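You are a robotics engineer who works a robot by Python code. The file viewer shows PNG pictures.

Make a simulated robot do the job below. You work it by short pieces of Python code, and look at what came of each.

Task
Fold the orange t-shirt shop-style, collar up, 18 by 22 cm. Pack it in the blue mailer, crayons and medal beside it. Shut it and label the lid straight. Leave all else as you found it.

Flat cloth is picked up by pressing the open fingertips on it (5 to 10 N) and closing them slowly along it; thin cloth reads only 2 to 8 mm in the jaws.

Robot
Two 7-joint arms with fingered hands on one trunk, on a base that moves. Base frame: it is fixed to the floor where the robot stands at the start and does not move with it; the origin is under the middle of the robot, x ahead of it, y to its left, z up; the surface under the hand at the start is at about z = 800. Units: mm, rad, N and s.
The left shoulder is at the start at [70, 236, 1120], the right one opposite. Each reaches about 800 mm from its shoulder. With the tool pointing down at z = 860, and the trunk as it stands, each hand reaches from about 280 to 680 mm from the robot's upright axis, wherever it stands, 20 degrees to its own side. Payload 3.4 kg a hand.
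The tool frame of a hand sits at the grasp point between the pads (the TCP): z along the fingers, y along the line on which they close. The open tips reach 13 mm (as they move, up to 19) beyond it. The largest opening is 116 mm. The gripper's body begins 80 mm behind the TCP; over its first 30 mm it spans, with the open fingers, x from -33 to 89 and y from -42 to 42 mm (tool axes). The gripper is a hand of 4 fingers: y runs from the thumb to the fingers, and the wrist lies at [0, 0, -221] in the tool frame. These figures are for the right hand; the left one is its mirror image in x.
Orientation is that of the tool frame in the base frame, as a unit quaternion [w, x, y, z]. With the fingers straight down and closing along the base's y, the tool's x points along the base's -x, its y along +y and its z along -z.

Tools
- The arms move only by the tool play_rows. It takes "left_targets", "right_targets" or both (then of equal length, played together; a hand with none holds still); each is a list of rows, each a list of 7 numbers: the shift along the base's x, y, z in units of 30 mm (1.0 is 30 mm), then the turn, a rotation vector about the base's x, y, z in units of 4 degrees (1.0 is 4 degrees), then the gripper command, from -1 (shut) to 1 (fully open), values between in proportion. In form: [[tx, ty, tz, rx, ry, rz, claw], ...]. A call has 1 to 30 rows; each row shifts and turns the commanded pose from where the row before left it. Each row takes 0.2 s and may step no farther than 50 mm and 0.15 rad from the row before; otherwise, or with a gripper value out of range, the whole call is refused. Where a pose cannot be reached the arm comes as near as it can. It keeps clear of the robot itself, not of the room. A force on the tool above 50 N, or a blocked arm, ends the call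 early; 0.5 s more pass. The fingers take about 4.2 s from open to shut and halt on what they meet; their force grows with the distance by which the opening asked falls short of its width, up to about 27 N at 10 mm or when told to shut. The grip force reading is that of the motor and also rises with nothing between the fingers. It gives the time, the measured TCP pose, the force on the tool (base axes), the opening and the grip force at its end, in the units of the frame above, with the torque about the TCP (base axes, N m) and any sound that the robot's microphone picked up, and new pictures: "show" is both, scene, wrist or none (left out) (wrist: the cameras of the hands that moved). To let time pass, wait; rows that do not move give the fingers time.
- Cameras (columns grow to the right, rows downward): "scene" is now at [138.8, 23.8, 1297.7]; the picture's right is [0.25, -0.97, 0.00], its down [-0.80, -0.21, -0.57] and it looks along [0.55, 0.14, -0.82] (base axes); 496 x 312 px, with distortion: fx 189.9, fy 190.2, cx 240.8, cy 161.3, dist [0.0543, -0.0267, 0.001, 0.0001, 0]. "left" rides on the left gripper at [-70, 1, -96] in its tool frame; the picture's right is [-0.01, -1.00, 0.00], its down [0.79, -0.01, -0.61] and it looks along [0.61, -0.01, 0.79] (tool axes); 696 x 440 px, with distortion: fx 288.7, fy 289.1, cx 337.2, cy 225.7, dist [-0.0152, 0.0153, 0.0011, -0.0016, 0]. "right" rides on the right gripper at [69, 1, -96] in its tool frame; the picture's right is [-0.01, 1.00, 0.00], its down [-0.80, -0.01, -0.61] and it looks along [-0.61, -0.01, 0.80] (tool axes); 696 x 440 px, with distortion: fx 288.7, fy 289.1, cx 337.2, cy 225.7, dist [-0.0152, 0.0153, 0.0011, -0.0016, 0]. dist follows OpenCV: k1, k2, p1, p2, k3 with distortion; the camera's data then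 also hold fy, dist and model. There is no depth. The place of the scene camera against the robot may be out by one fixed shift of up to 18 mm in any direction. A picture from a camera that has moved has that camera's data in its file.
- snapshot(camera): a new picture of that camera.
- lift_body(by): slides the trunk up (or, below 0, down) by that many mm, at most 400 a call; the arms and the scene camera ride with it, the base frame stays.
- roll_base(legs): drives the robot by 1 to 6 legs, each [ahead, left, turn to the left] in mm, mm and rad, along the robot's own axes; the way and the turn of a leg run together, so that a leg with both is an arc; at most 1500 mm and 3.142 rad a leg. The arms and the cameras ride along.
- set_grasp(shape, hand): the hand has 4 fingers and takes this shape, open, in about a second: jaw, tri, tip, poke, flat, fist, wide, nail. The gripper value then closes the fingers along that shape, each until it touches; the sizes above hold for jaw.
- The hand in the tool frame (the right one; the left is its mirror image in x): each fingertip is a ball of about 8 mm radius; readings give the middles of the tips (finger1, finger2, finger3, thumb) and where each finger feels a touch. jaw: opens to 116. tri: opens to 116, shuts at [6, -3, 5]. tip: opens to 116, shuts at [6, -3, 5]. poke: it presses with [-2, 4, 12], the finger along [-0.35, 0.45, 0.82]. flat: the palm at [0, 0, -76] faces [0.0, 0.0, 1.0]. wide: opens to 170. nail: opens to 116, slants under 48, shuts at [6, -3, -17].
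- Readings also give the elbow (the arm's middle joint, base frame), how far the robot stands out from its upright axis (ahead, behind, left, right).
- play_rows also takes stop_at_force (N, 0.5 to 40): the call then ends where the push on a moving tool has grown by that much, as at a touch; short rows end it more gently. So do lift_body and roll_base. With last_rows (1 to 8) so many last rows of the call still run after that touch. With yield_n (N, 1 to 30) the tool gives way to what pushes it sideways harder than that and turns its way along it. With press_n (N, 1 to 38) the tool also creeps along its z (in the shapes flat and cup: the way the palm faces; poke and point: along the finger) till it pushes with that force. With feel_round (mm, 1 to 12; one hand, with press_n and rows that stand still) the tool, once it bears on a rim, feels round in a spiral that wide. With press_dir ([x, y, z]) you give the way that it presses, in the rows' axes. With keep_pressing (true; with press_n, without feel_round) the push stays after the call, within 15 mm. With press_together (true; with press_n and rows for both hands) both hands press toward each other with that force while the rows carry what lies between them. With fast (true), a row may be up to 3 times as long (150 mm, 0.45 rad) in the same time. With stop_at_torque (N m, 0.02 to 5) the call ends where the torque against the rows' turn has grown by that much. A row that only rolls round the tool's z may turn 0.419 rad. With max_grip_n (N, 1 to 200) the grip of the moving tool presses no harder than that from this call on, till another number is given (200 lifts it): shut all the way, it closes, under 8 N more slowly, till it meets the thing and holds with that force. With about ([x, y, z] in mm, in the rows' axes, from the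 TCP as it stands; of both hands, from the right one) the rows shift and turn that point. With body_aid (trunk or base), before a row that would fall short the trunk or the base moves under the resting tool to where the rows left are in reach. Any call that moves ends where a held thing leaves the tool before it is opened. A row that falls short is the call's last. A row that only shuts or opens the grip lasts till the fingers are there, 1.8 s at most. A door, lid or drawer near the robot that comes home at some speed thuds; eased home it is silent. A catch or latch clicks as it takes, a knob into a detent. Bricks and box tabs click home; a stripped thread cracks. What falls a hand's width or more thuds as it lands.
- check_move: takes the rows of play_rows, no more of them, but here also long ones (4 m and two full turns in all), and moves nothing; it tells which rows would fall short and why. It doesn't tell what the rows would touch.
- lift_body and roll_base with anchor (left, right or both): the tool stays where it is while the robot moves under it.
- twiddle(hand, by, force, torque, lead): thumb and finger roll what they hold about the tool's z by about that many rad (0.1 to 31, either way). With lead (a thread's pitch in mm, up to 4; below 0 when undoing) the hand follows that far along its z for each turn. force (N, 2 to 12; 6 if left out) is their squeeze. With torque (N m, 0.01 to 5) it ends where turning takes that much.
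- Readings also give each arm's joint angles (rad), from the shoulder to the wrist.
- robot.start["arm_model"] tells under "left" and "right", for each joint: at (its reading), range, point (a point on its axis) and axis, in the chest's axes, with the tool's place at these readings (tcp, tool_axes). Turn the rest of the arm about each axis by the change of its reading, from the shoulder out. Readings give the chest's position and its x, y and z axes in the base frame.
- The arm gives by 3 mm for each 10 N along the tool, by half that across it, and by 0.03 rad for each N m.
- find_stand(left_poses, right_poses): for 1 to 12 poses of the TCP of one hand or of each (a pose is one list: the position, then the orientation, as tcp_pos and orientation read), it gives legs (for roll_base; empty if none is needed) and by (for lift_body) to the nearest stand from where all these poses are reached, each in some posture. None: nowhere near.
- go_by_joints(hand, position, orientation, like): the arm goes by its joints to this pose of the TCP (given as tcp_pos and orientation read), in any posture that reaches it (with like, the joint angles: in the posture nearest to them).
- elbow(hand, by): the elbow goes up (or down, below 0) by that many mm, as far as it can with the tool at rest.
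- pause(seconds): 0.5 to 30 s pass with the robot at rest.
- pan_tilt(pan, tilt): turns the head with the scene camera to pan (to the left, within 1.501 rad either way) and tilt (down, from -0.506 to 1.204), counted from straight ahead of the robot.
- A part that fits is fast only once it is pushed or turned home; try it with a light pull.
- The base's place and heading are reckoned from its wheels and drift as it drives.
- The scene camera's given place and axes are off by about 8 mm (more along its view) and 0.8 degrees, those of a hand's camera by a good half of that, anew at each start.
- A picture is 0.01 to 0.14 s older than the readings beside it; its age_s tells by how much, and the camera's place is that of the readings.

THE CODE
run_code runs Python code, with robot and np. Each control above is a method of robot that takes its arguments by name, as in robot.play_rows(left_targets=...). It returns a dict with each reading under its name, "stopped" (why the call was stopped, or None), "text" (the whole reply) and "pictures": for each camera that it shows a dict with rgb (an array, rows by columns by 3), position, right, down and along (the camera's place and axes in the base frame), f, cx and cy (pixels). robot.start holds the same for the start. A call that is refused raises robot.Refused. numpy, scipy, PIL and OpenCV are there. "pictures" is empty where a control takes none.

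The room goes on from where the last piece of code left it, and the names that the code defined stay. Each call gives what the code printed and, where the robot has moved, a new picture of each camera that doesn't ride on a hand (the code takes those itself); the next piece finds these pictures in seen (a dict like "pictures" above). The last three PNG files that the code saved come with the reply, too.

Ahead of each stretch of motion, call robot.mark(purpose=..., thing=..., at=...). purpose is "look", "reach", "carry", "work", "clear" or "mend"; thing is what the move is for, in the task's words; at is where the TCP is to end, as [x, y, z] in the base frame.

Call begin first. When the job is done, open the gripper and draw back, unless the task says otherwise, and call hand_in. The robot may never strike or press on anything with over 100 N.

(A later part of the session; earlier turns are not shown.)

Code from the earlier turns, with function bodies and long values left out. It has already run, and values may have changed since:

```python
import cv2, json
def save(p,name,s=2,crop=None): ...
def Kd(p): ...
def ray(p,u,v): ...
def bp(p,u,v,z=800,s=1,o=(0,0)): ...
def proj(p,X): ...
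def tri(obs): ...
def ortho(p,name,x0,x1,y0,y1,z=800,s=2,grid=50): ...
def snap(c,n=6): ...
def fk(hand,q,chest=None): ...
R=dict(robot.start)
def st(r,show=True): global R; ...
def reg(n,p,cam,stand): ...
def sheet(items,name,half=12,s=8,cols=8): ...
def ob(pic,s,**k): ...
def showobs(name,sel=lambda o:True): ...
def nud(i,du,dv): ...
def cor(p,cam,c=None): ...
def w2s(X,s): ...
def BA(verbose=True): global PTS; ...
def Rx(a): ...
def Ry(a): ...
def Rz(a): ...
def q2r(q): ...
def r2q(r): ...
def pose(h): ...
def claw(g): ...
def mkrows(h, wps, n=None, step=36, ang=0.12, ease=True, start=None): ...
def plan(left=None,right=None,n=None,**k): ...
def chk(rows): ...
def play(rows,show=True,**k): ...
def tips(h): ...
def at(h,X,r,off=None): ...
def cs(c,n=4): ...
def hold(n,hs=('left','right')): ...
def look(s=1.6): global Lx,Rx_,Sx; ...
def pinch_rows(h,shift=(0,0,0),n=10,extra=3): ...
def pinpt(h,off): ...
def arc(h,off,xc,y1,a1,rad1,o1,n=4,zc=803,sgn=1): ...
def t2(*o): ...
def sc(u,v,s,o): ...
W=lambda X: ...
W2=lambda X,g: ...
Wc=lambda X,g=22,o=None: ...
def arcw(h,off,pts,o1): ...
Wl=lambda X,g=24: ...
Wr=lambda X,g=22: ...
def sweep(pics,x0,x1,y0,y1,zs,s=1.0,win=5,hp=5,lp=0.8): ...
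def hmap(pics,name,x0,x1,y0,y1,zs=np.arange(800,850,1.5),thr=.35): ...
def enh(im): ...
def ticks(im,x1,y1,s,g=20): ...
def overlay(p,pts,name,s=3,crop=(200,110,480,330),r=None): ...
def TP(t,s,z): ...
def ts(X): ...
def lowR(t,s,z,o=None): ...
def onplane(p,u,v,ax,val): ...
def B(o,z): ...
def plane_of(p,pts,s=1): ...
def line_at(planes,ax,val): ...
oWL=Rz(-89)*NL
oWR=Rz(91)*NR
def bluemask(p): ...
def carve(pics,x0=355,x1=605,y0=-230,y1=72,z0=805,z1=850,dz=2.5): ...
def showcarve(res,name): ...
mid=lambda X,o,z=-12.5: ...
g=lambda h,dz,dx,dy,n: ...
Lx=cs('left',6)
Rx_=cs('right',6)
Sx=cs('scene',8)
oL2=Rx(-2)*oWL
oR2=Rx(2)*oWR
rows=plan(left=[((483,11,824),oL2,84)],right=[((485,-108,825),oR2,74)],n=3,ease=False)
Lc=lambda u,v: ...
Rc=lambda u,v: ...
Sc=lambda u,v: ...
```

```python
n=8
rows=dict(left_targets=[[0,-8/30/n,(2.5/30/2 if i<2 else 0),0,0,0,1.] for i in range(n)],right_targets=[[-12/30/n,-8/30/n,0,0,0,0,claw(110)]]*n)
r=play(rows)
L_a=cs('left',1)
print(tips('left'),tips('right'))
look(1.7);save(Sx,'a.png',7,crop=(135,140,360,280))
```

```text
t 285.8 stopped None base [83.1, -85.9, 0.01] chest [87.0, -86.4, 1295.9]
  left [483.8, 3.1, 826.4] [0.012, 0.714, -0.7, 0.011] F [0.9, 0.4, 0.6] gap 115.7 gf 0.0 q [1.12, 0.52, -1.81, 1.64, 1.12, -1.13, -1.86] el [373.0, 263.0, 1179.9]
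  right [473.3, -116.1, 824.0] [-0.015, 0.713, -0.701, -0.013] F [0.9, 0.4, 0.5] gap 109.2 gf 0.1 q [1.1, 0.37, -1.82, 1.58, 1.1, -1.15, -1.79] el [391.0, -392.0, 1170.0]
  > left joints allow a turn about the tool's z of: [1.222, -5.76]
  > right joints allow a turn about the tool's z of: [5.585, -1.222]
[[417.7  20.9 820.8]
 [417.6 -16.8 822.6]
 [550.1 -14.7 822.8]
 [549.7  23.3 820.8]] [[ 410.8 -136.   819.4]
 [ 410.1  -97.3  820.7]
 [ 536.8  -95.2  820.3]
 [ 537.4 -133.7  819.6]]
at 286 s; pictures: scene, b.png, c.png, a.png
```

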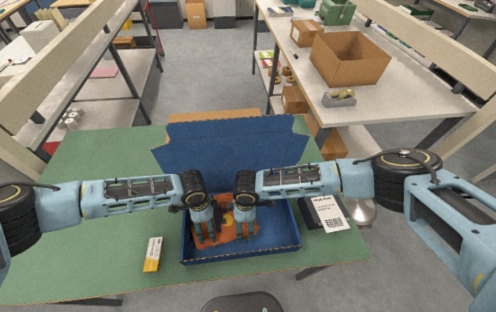

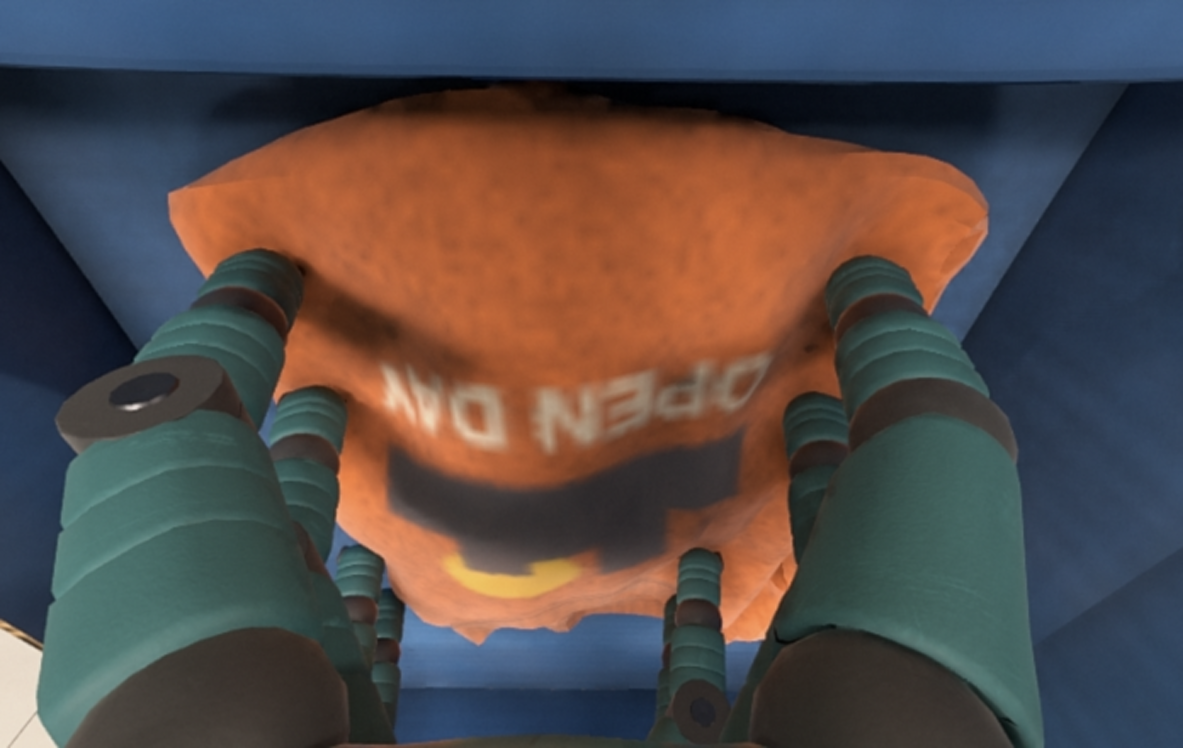

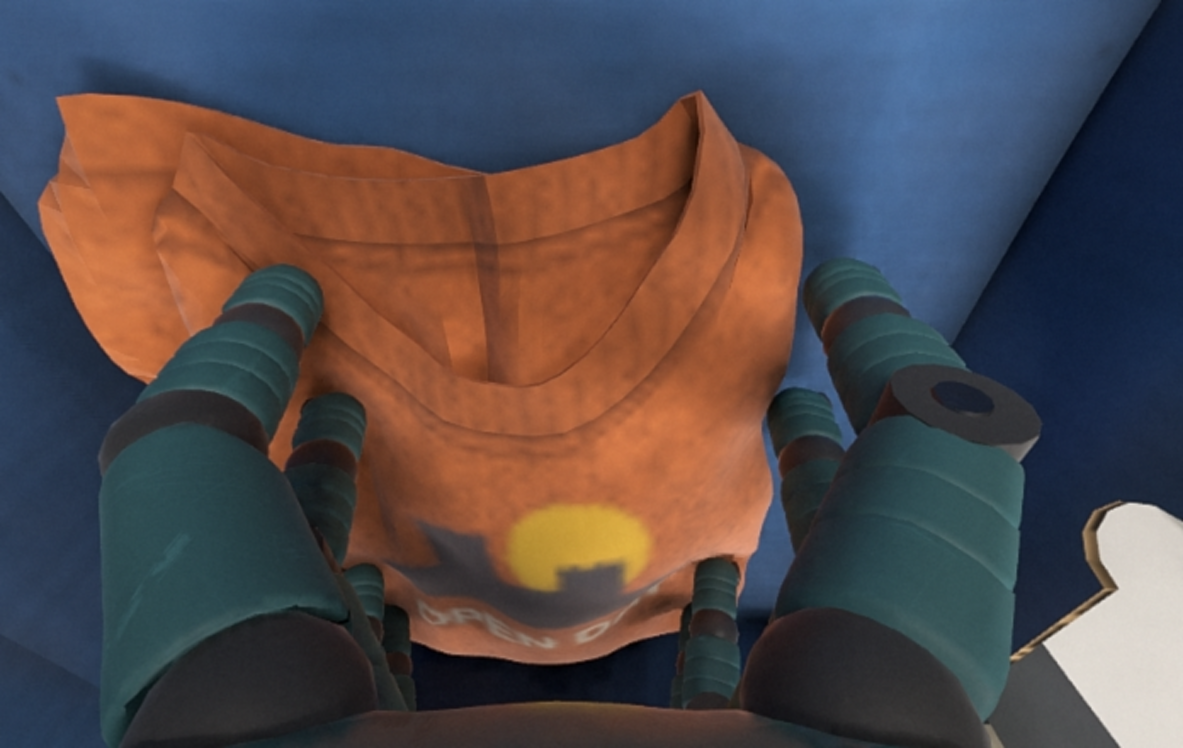

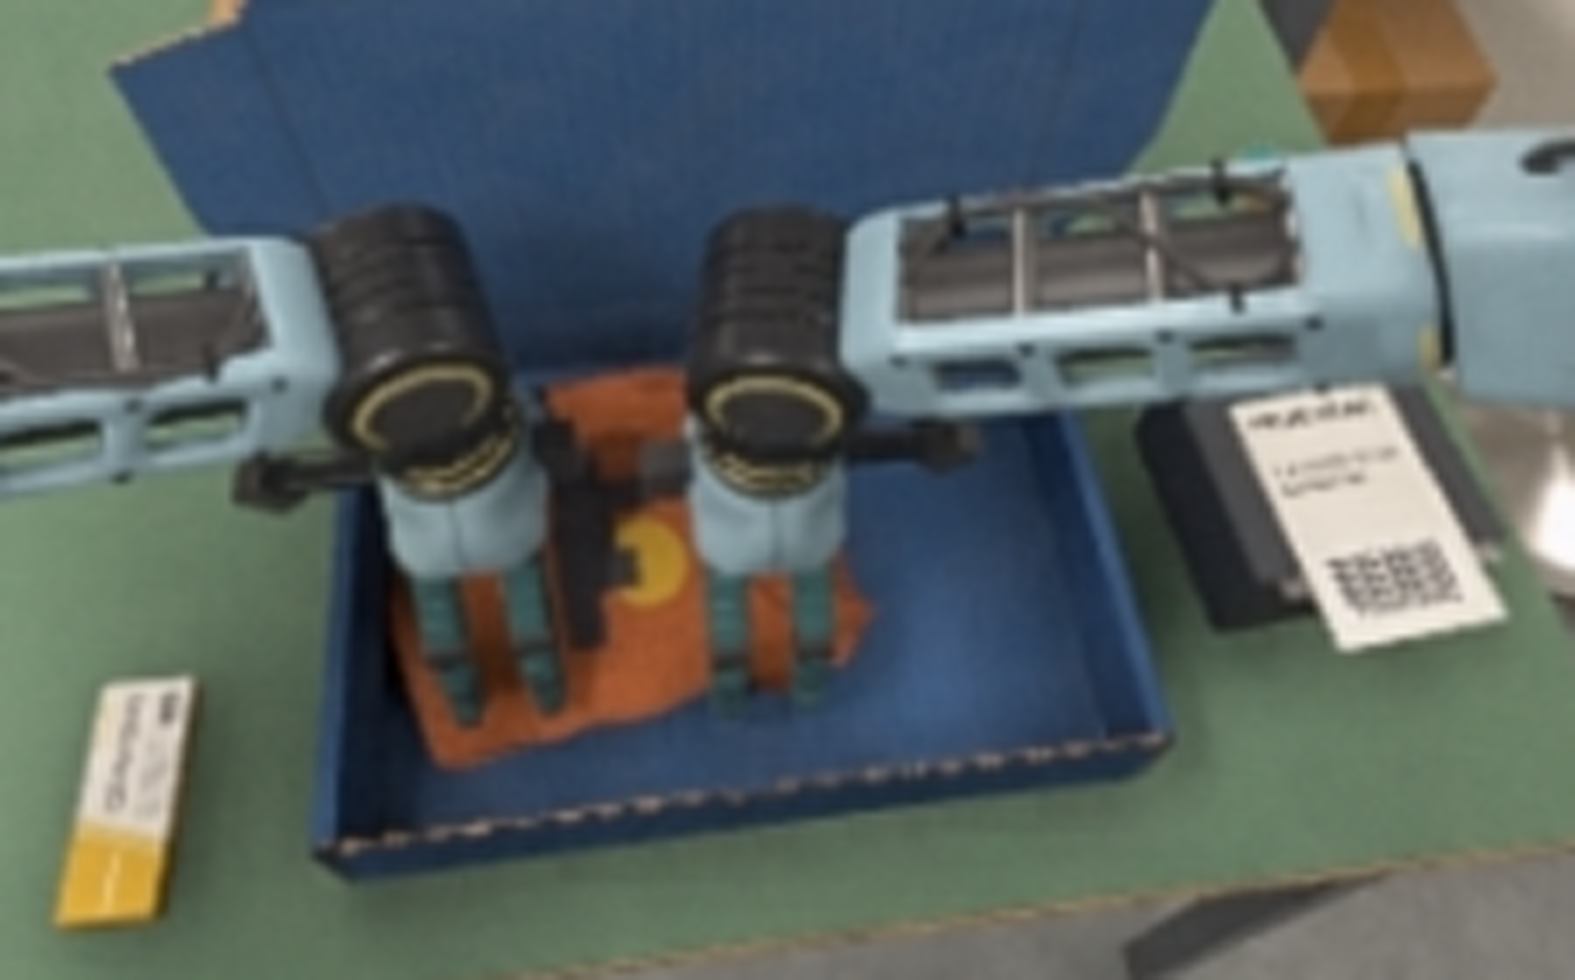

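```python
robot.mark(purpose='clear',thing='orange t-shirt',at=[483.,3.,890.])
rows=plan(left=[((483,3,850),oL2,116),((483,3,892),oL2,116)],right=[((473,-116,850),oR2,110),((485,-116,892),oR2,110)],n=6)
r=play(rows)
Lx=cs('left',6);Rx_=cs('right',6);Sx=cs('scene',8)
save(Lx,'a.png',1.7);save(Rx_,'b.png',1.7)
H,Q=hmap([Lx,Rx_,Sx],'c.png',355,610,-200,75,zs=np.arange(800,880,1.5))
```

```text
t 287.8 stopped None base [83.1, -85.9, 0.01] chest [87.3, -86.5, 1295.9]
  left [482.7, 2.9, 891.5] [0.013, 0.711, -0.703, 0.017] F [1.5, 0.4, -0.1] gap 114.3 gf 0.0 q [1.22, 0.6, -1.75, 1.83, 1.18, -1.25, -1.83] el [375.0, 283.0, 1208.0]
  right [484.7, -116.0, 892.0] [-0.011, 0.713, -0.701, -0.011] F [0.2, 0.0, -0.2] gap 109.0 gf 0.1 q [1.21, 0.42, -1.74, 1.71, 1.19, -1.29, -1.78] el [400.0, -405.0, 1200.0]
  > left joints allow a turn about the tool's z of: [1.222, -5.76]
  > right joints allow a turn about the tool's z of: [5.585, -1.222]
at 288 s; pictures: scene, a.png, b.png, c.png
```

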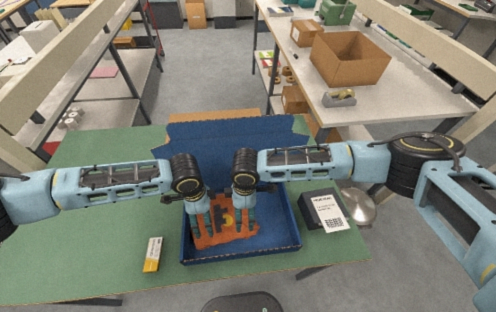

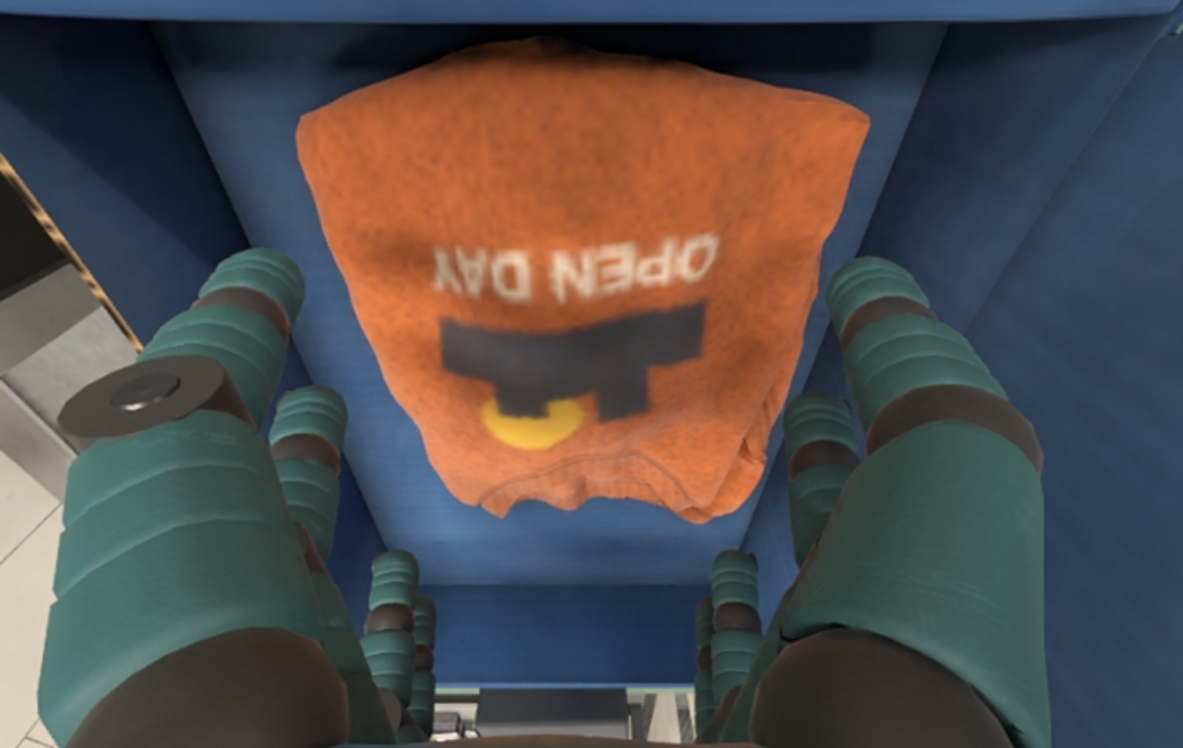

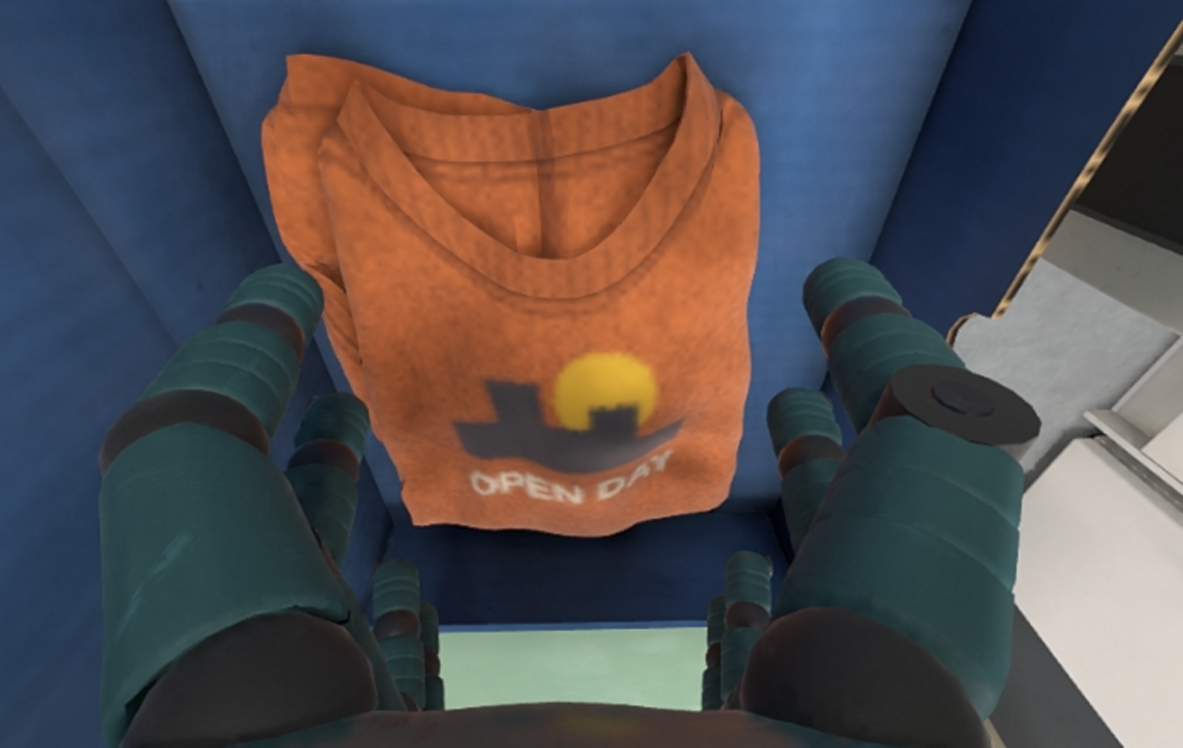

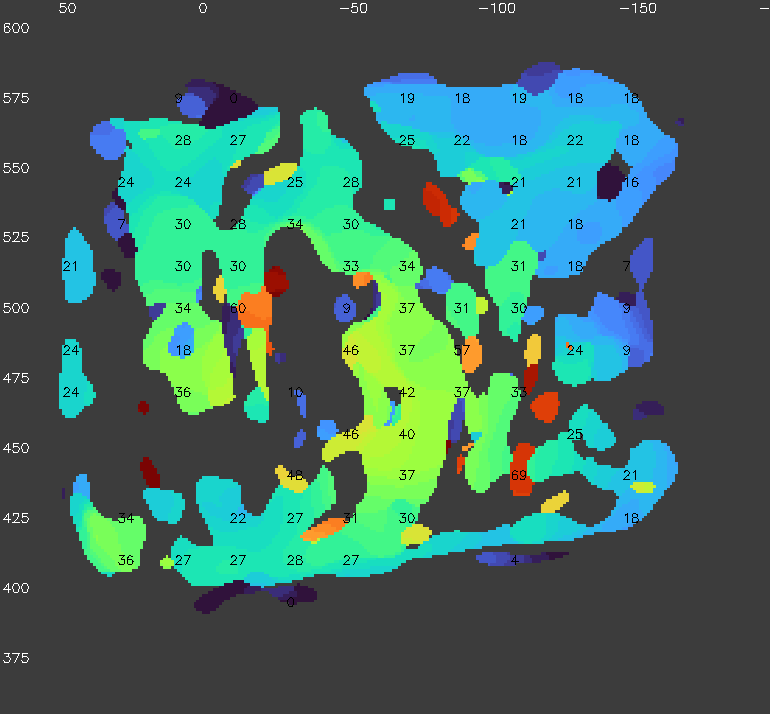

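```python
def outline(zL=820,zR=814):
    Lp=[(297,135),(303,115),(400,75),(530,38),(690,62),(820,93),(870,122),(845,200),(815,280),(800,340),(325,240),(365,330),(410,415)]
    Rp_=[(287,56),(262,130),(270,200),(285,250),(688,52),(745,105),(760,180),(752,280),(750,380),(540,110),(440,92),(345,365)]
    P=[bp(Lx,u,v,z=zL,s=1.7) for u,v in Lp]+[bp(Rx_,u,v,z=zR,s=1.7) for u,v in Rp_]
    return np.array(P)[:,:2]
for zz in ((816,810),(820,814),(824,818)):
    P=outline(*zz);print(zz,cv2.minAreaRect(P.astype(np.float32)),P.min(0),P.max(0))
print(np.round(outline()).tolist())
Lc=lambda u,v:(Lx,u,v,1.7);Rc=lambda u,v:(Rx_,u,v,1.7)
print(tri([Lc(870,122),Rc(413,525)]),tri([Lc(300,120),Rc(725,505)]),tri([Lc(502,518),Rc(688,52)]),tri([Lc(698,523),Rc(287,56)]))
print('box',B(Lc(152,22),804),B(Lc(947,22),804),B(Rc(166,0),804),B(Rc(968,0),804),B(Lc(590,22),869.5))
```

```text
(816, 810) ((492.6094970703125, -58.594482421875), (183.75340270996094, 242.5299530029297), 6.172182559967041) [ 394.5 -173.7] [590.7  60.9]
(820, 814) ((492.11383056640625, -58.46296691894531), (179.83828735351562, 242.8459930419922), 5.965025424957275) [ 396.5 -174. ] [588.2  61.3]
(824, 818) ((491.67156982421875, -58.400848388671875), (175.9425506591797, 243.1116180419922), 5.796415328979492) [ 398.6 -174.4] [585.8  61.6]
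[[398.0, 35.0], [402.0, 41.0], [433.0, 52.0], [470.0, 61.0], [515.0, 57.0], [554.0, 50.0], [572.0, 43.0], [573.0, 20.0], [573.0, -10.0], [576.0, -37.0], [396.0, 2.0], [401.0, -36.0], [410.0, -82.0], [565.0, -173.0], [580.0, -153.0], [587.0, -131.0], [588.0, -113.0], [447.0, -174.0], [427.0, -160.0], [417.0, -138.0], [411.0, -100.0], [401.0, -50.0], [492.0, -159.0], [522.0, -164.0], [582.0, -59.0]]
(array([570.1,  43.9, 824.1]), [0.4, 0.4]) (array([396.9,  38.3, 816. ]), [1.3, 1.3]) (array([ 445.8, -173.8,  811.1]), [0.7, 0.7]) (array([ 563.1, -173. ,  814.4]), [1.8, 1.8])
box [358.4  60.2 804. ] [592.3  66.7 804. ] [ 599.6 -185.   804. ] [ 364.  -185.4  804. ] [484.7  68.2 869.5]
at 288 s; pictures: none, as the robot has not moved
```

```python
oR3=Ry(-2)*Rx(-3)*oWR;oL3=Rx(0)*oWL
robot.mark(purpose='work',thing='orange t-shirt',at=[483.,-9.,825.])
rows=plan(left=[((483,5,860),oL3,96),((483,5,828),oL3,96)],right=[((515,-185,875),oR3,70),((524,-202,845),oR3,70),((524,-202,820),oR3,70)],n=10)
for row in rows['left_targets']: row[6]=claw(96)
for row in rows['right_targets']: row[6]=claw(70)
r=chk(rows)
r=play(rows)
r=play(hold(5,['left']),press_n=3.5)
print(tips('left'),tips('right'))
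look(1.7);save(Sx,'a.png',7,crop=(135,140,360,280))
```

```text
check 10 rows: every row is in reach
left fingertips at the last pose, as now bent (base frame): [[417.0, 22.0, 824.0], [418.0, -16.0, 825.0], [550.0, -13.0, 824.0], [549.0, 25.0, 825.0]]
right fingertips at the last pose, as now bent (base frame): [[462.0, -222.0, 815.0], [461.0, -184.0, 813.0], [587.0, -182.0, 816.0], [589.0, -220.0, 819.0]]
t 290.3 stopped None base [83.1, -85.9, 0.01] chest [87.2, -87.0, 1296.2]
  left [483.3, 4.7, 828.6] [0.001, 0.714, -0.7, -0.001] F [1.0, 0.1, 0.4] gap 95.9 gf 0.0 q [1.12, 0.5, -1.8, 1.64, 1.11, -1.18, -1.85] el [375.0, 260.0, 1180.0]
  right [524.3, -201.9, 820.1] [0.005, 0.713, -0.7, 0.028] F [0.3, -0.5, 0.1] gap 69.7 gf 0.0 q [1.14, 0.5, -1.82, 1.52, 1.13, -1.15, -1.97] el [385.0, -428.0, 1185.0]
  > left joints allow a turn about the tool's z of: [1.222, -5.76]
  > right joints allow a turn about the tool's z of: [5.76, -1.047]
t 292.0 stopped None base [83.1, -85.9, 0.01] chest [87.1, -87.0, 1296.2]
  left [483.1, 4.5, 825.8] [0.001, 0.714, -0.7, -0.001] F [0.5, 0.3, 1.8] gap 95.9 gf 0.2 q [1.11, 0.5, -1.8, 1.63, 1.1, -1.17, -1.86] el [374.1, 259.0, 1178.0]
  right [524.1, -201.7, 820.0] [0.005, 0.713, -0.7, 0.028] F [0.1, -0.6, 0.7] gap 69.7 gf 0.0 q [1.14, 0.5, -1.82, 1.52, 1.12, -1.15, -1.97] el [385.0, -428.0, 1185.0]
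  > left joints allow a turn about the tool's z of: [1.222, -5.76]
[[426.8  22.5 819.8]
 [427.5 -14.8 820.9]
 [539.7 -13.8 820.2]
 [538.6  24.1 821.1]] [[ 482.2 -221.1  814.9]
 [ 481.1 -183.6  813.1]
 [ 566.9 -181.9  816.1]
 [ 568.  -221.2  816.6]]
at 292 s; pictures: scene, b.png, c.png, a.png
```

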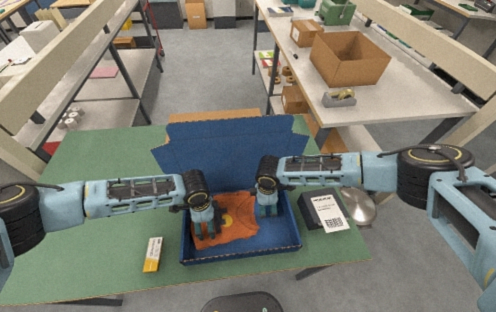

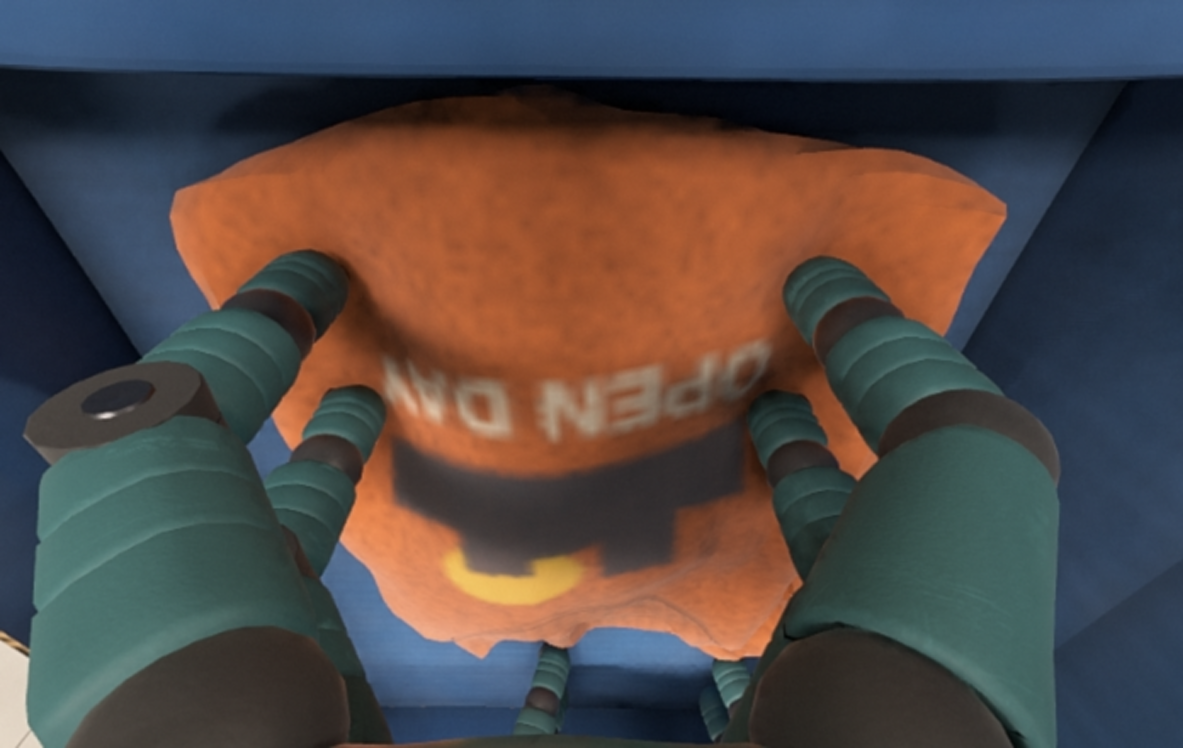

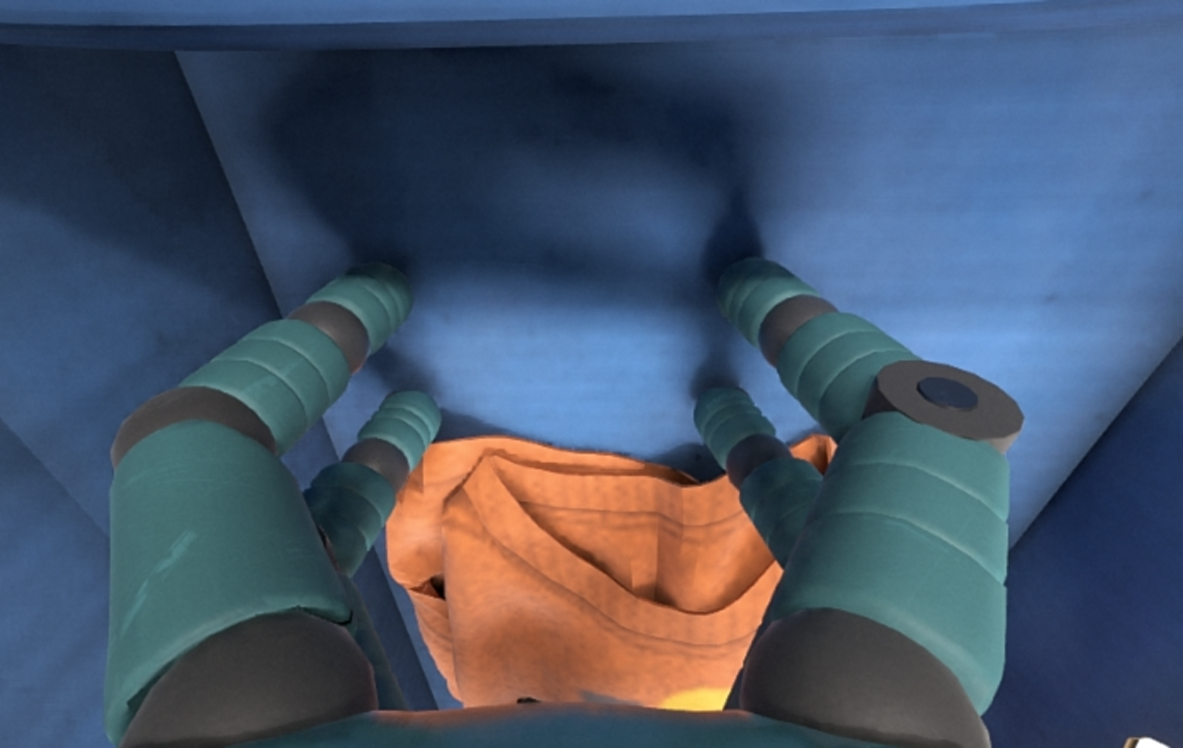

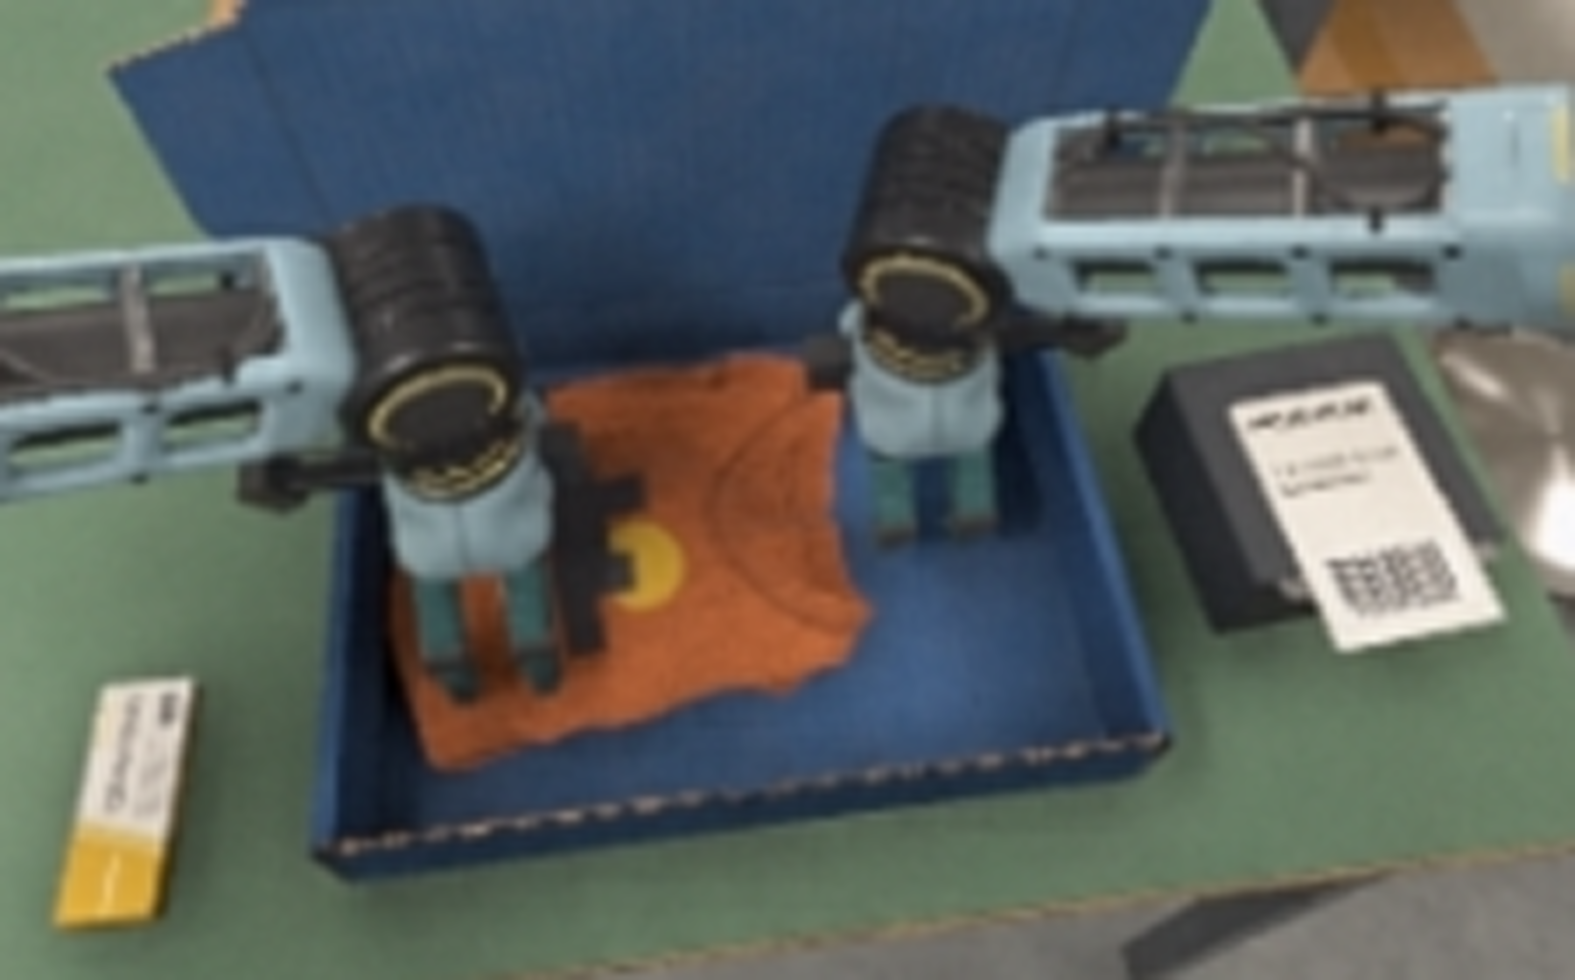

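```python
c=claw(96)
rows=dict(left_targets=[[0,0,-1/30,0,0,0,c]]*2+[[0,2.7/30,0,0,0,0,c]]*6)
r=play(rows,press_n=4)
print(tips('left'))
look(1.7);save(Sx,'a.png',7,crop=(135,140,360,280))
```

```text
t 294.3 stopped None base [83.1, -85.9, 0.01] chest [86.7, -87.4, 1296.2]
  left [482.7, 19.4, 824.1] [0.001, 0.713, -0.701, 0.001] F [0.1, -1.9, 4.1] gap 95.2 gf 5.9 q [1.11, 0.55, -1.81, 1.66, 1.1, -1.16, -1.88] el [369.0, 271.0, 1180.0]
  right [524.0, -202.0, 820.1] [0.005, 0.713, -0.7, 0.028] F [0.4, -0.6, 0.8] gap 69.7 gf 0.1 q [1.14, 0.5, -1.82, 1.52, 1.13, -1.15, -1.97] el [385.0, -428.0, 1185.0]
  > left joints allow a turn about the tool's z of: [1.222, -5.76]
[[429.5  37.6 819.4]
 [429.3  -0.8 819.4]
 [535.9   0.6 819.4]
 [537.3  37.7 819.4]]
at 295 s; pictures: scene, b.png, c.png, a.png
```

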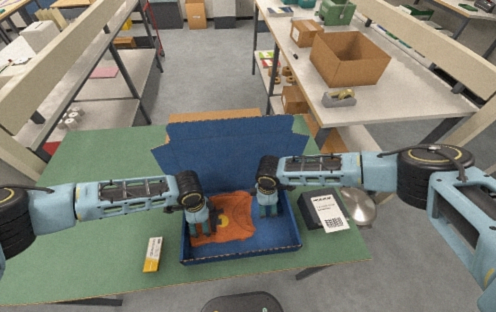

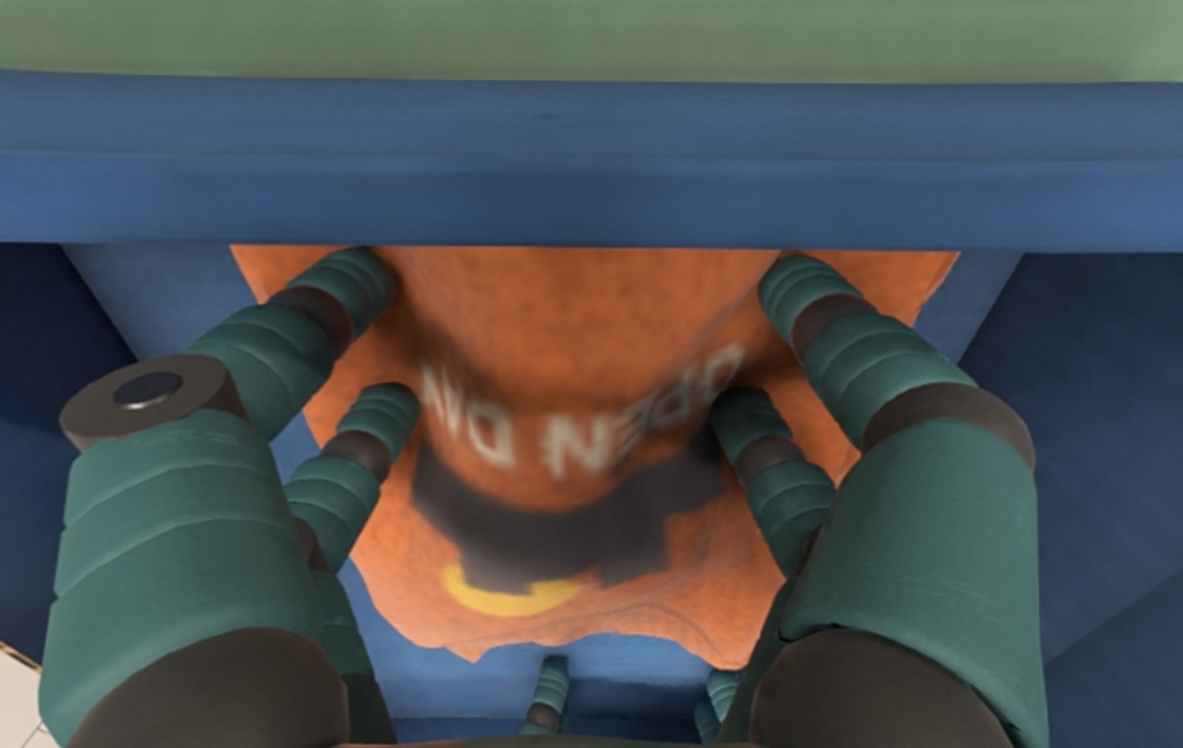

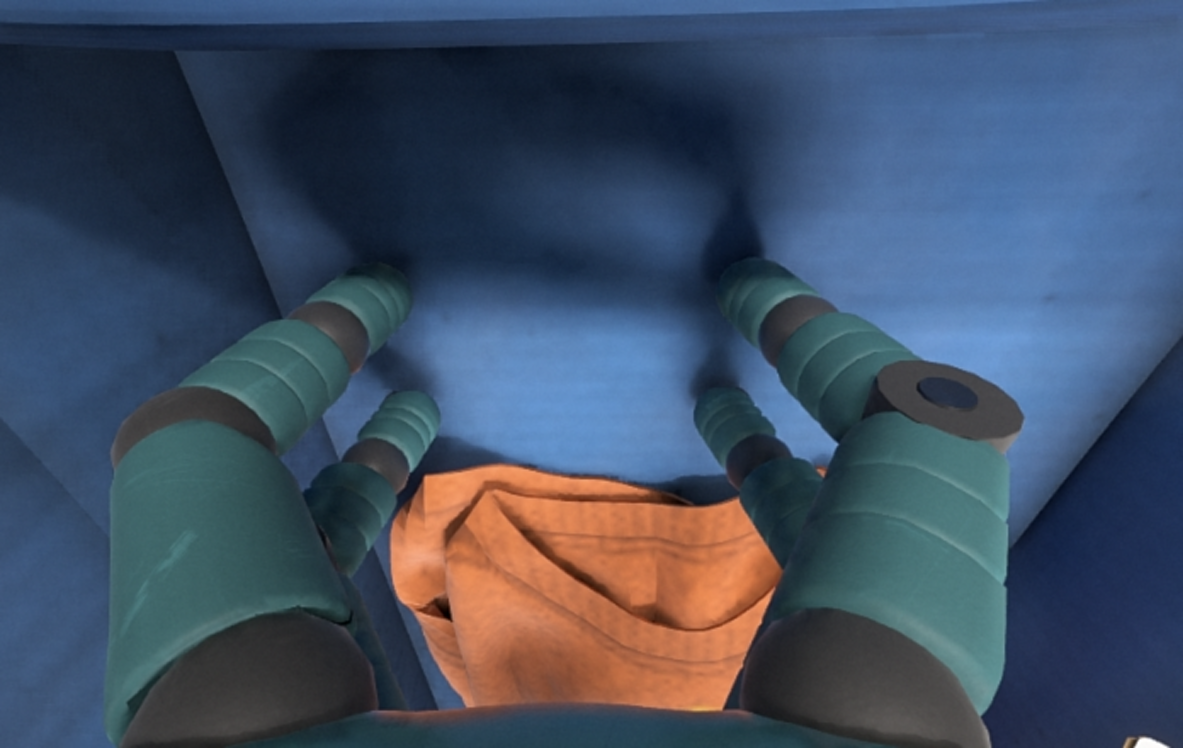

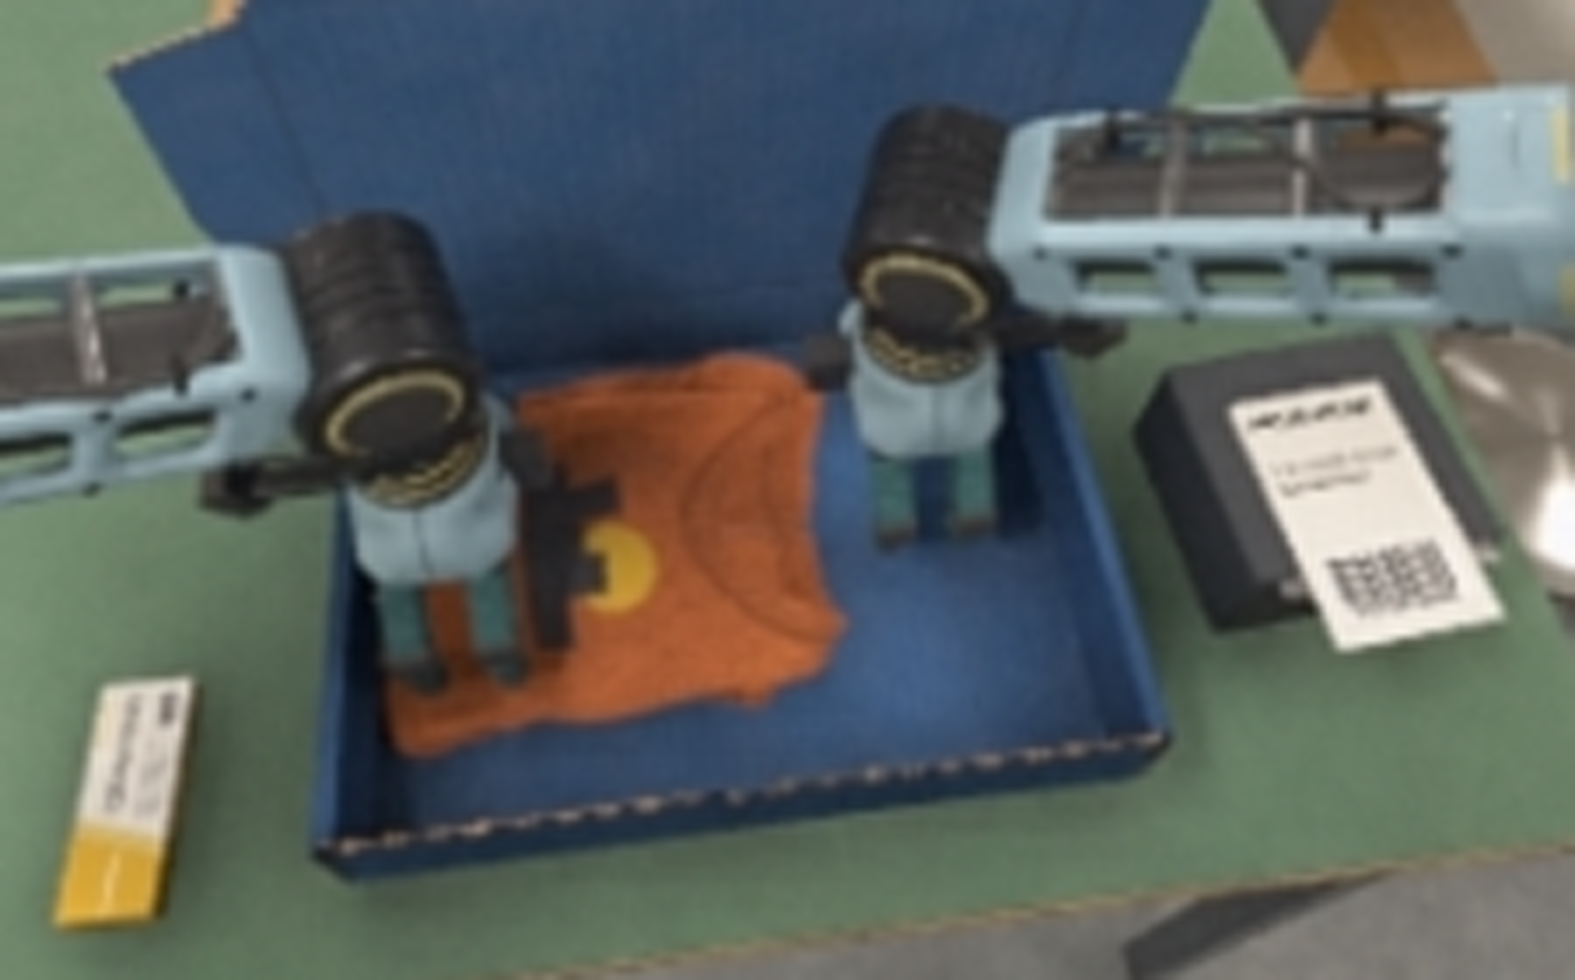

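```python
rows=dict(left_targets=[[0,-3/30,0,0,0,0,c]]*10)
r=play(rows,press_n=4)
print(tips('left'))
look(1.7);save(Sx,'a.png',7,crop=(135,140,360,280))
Lc=lambda u,v:(Lx,u,v,1.7);Rc=lambda u,v:(Rx_,u,v,1.7)
```

```text
t 298.4 stopped None base [83.1, -85.9, 0.01] chest [86.9, -86.7, 1296.2]
  left [483.5, -8.3, 823.9] [0.0, 0.714, -0.7, -0.001] F [1.4, 3.0, 4.5] gap 76.6 gf 0.6 q [1.1, 0.46, -1.8, 1.6, 1.1, -1.18, -1.84] el [377.0, 248.0, 1174.0]
  right [524.1, -201.5, 820.1] [0.005, 0.714, -0.7, 0.028] F [0.2, -0.6, 0.7] gap 69.7 gf 0.1 q [1.14, 0.5, -1.82, 1.52, 1.12, -1.15, -1.97] el [385.0, -428.0, 1185.0]
  > left joints allow a turn about the tool's z of: [1.222, -5.76]
[[438.6   9.1 819.2]
 [439.6 -28.7 819.4]
 [528.4 -26.2 818.9]
 [529.3   9.8 819.1]]
at 299 s; pictures: scene, b.png, c.png, a.png
```

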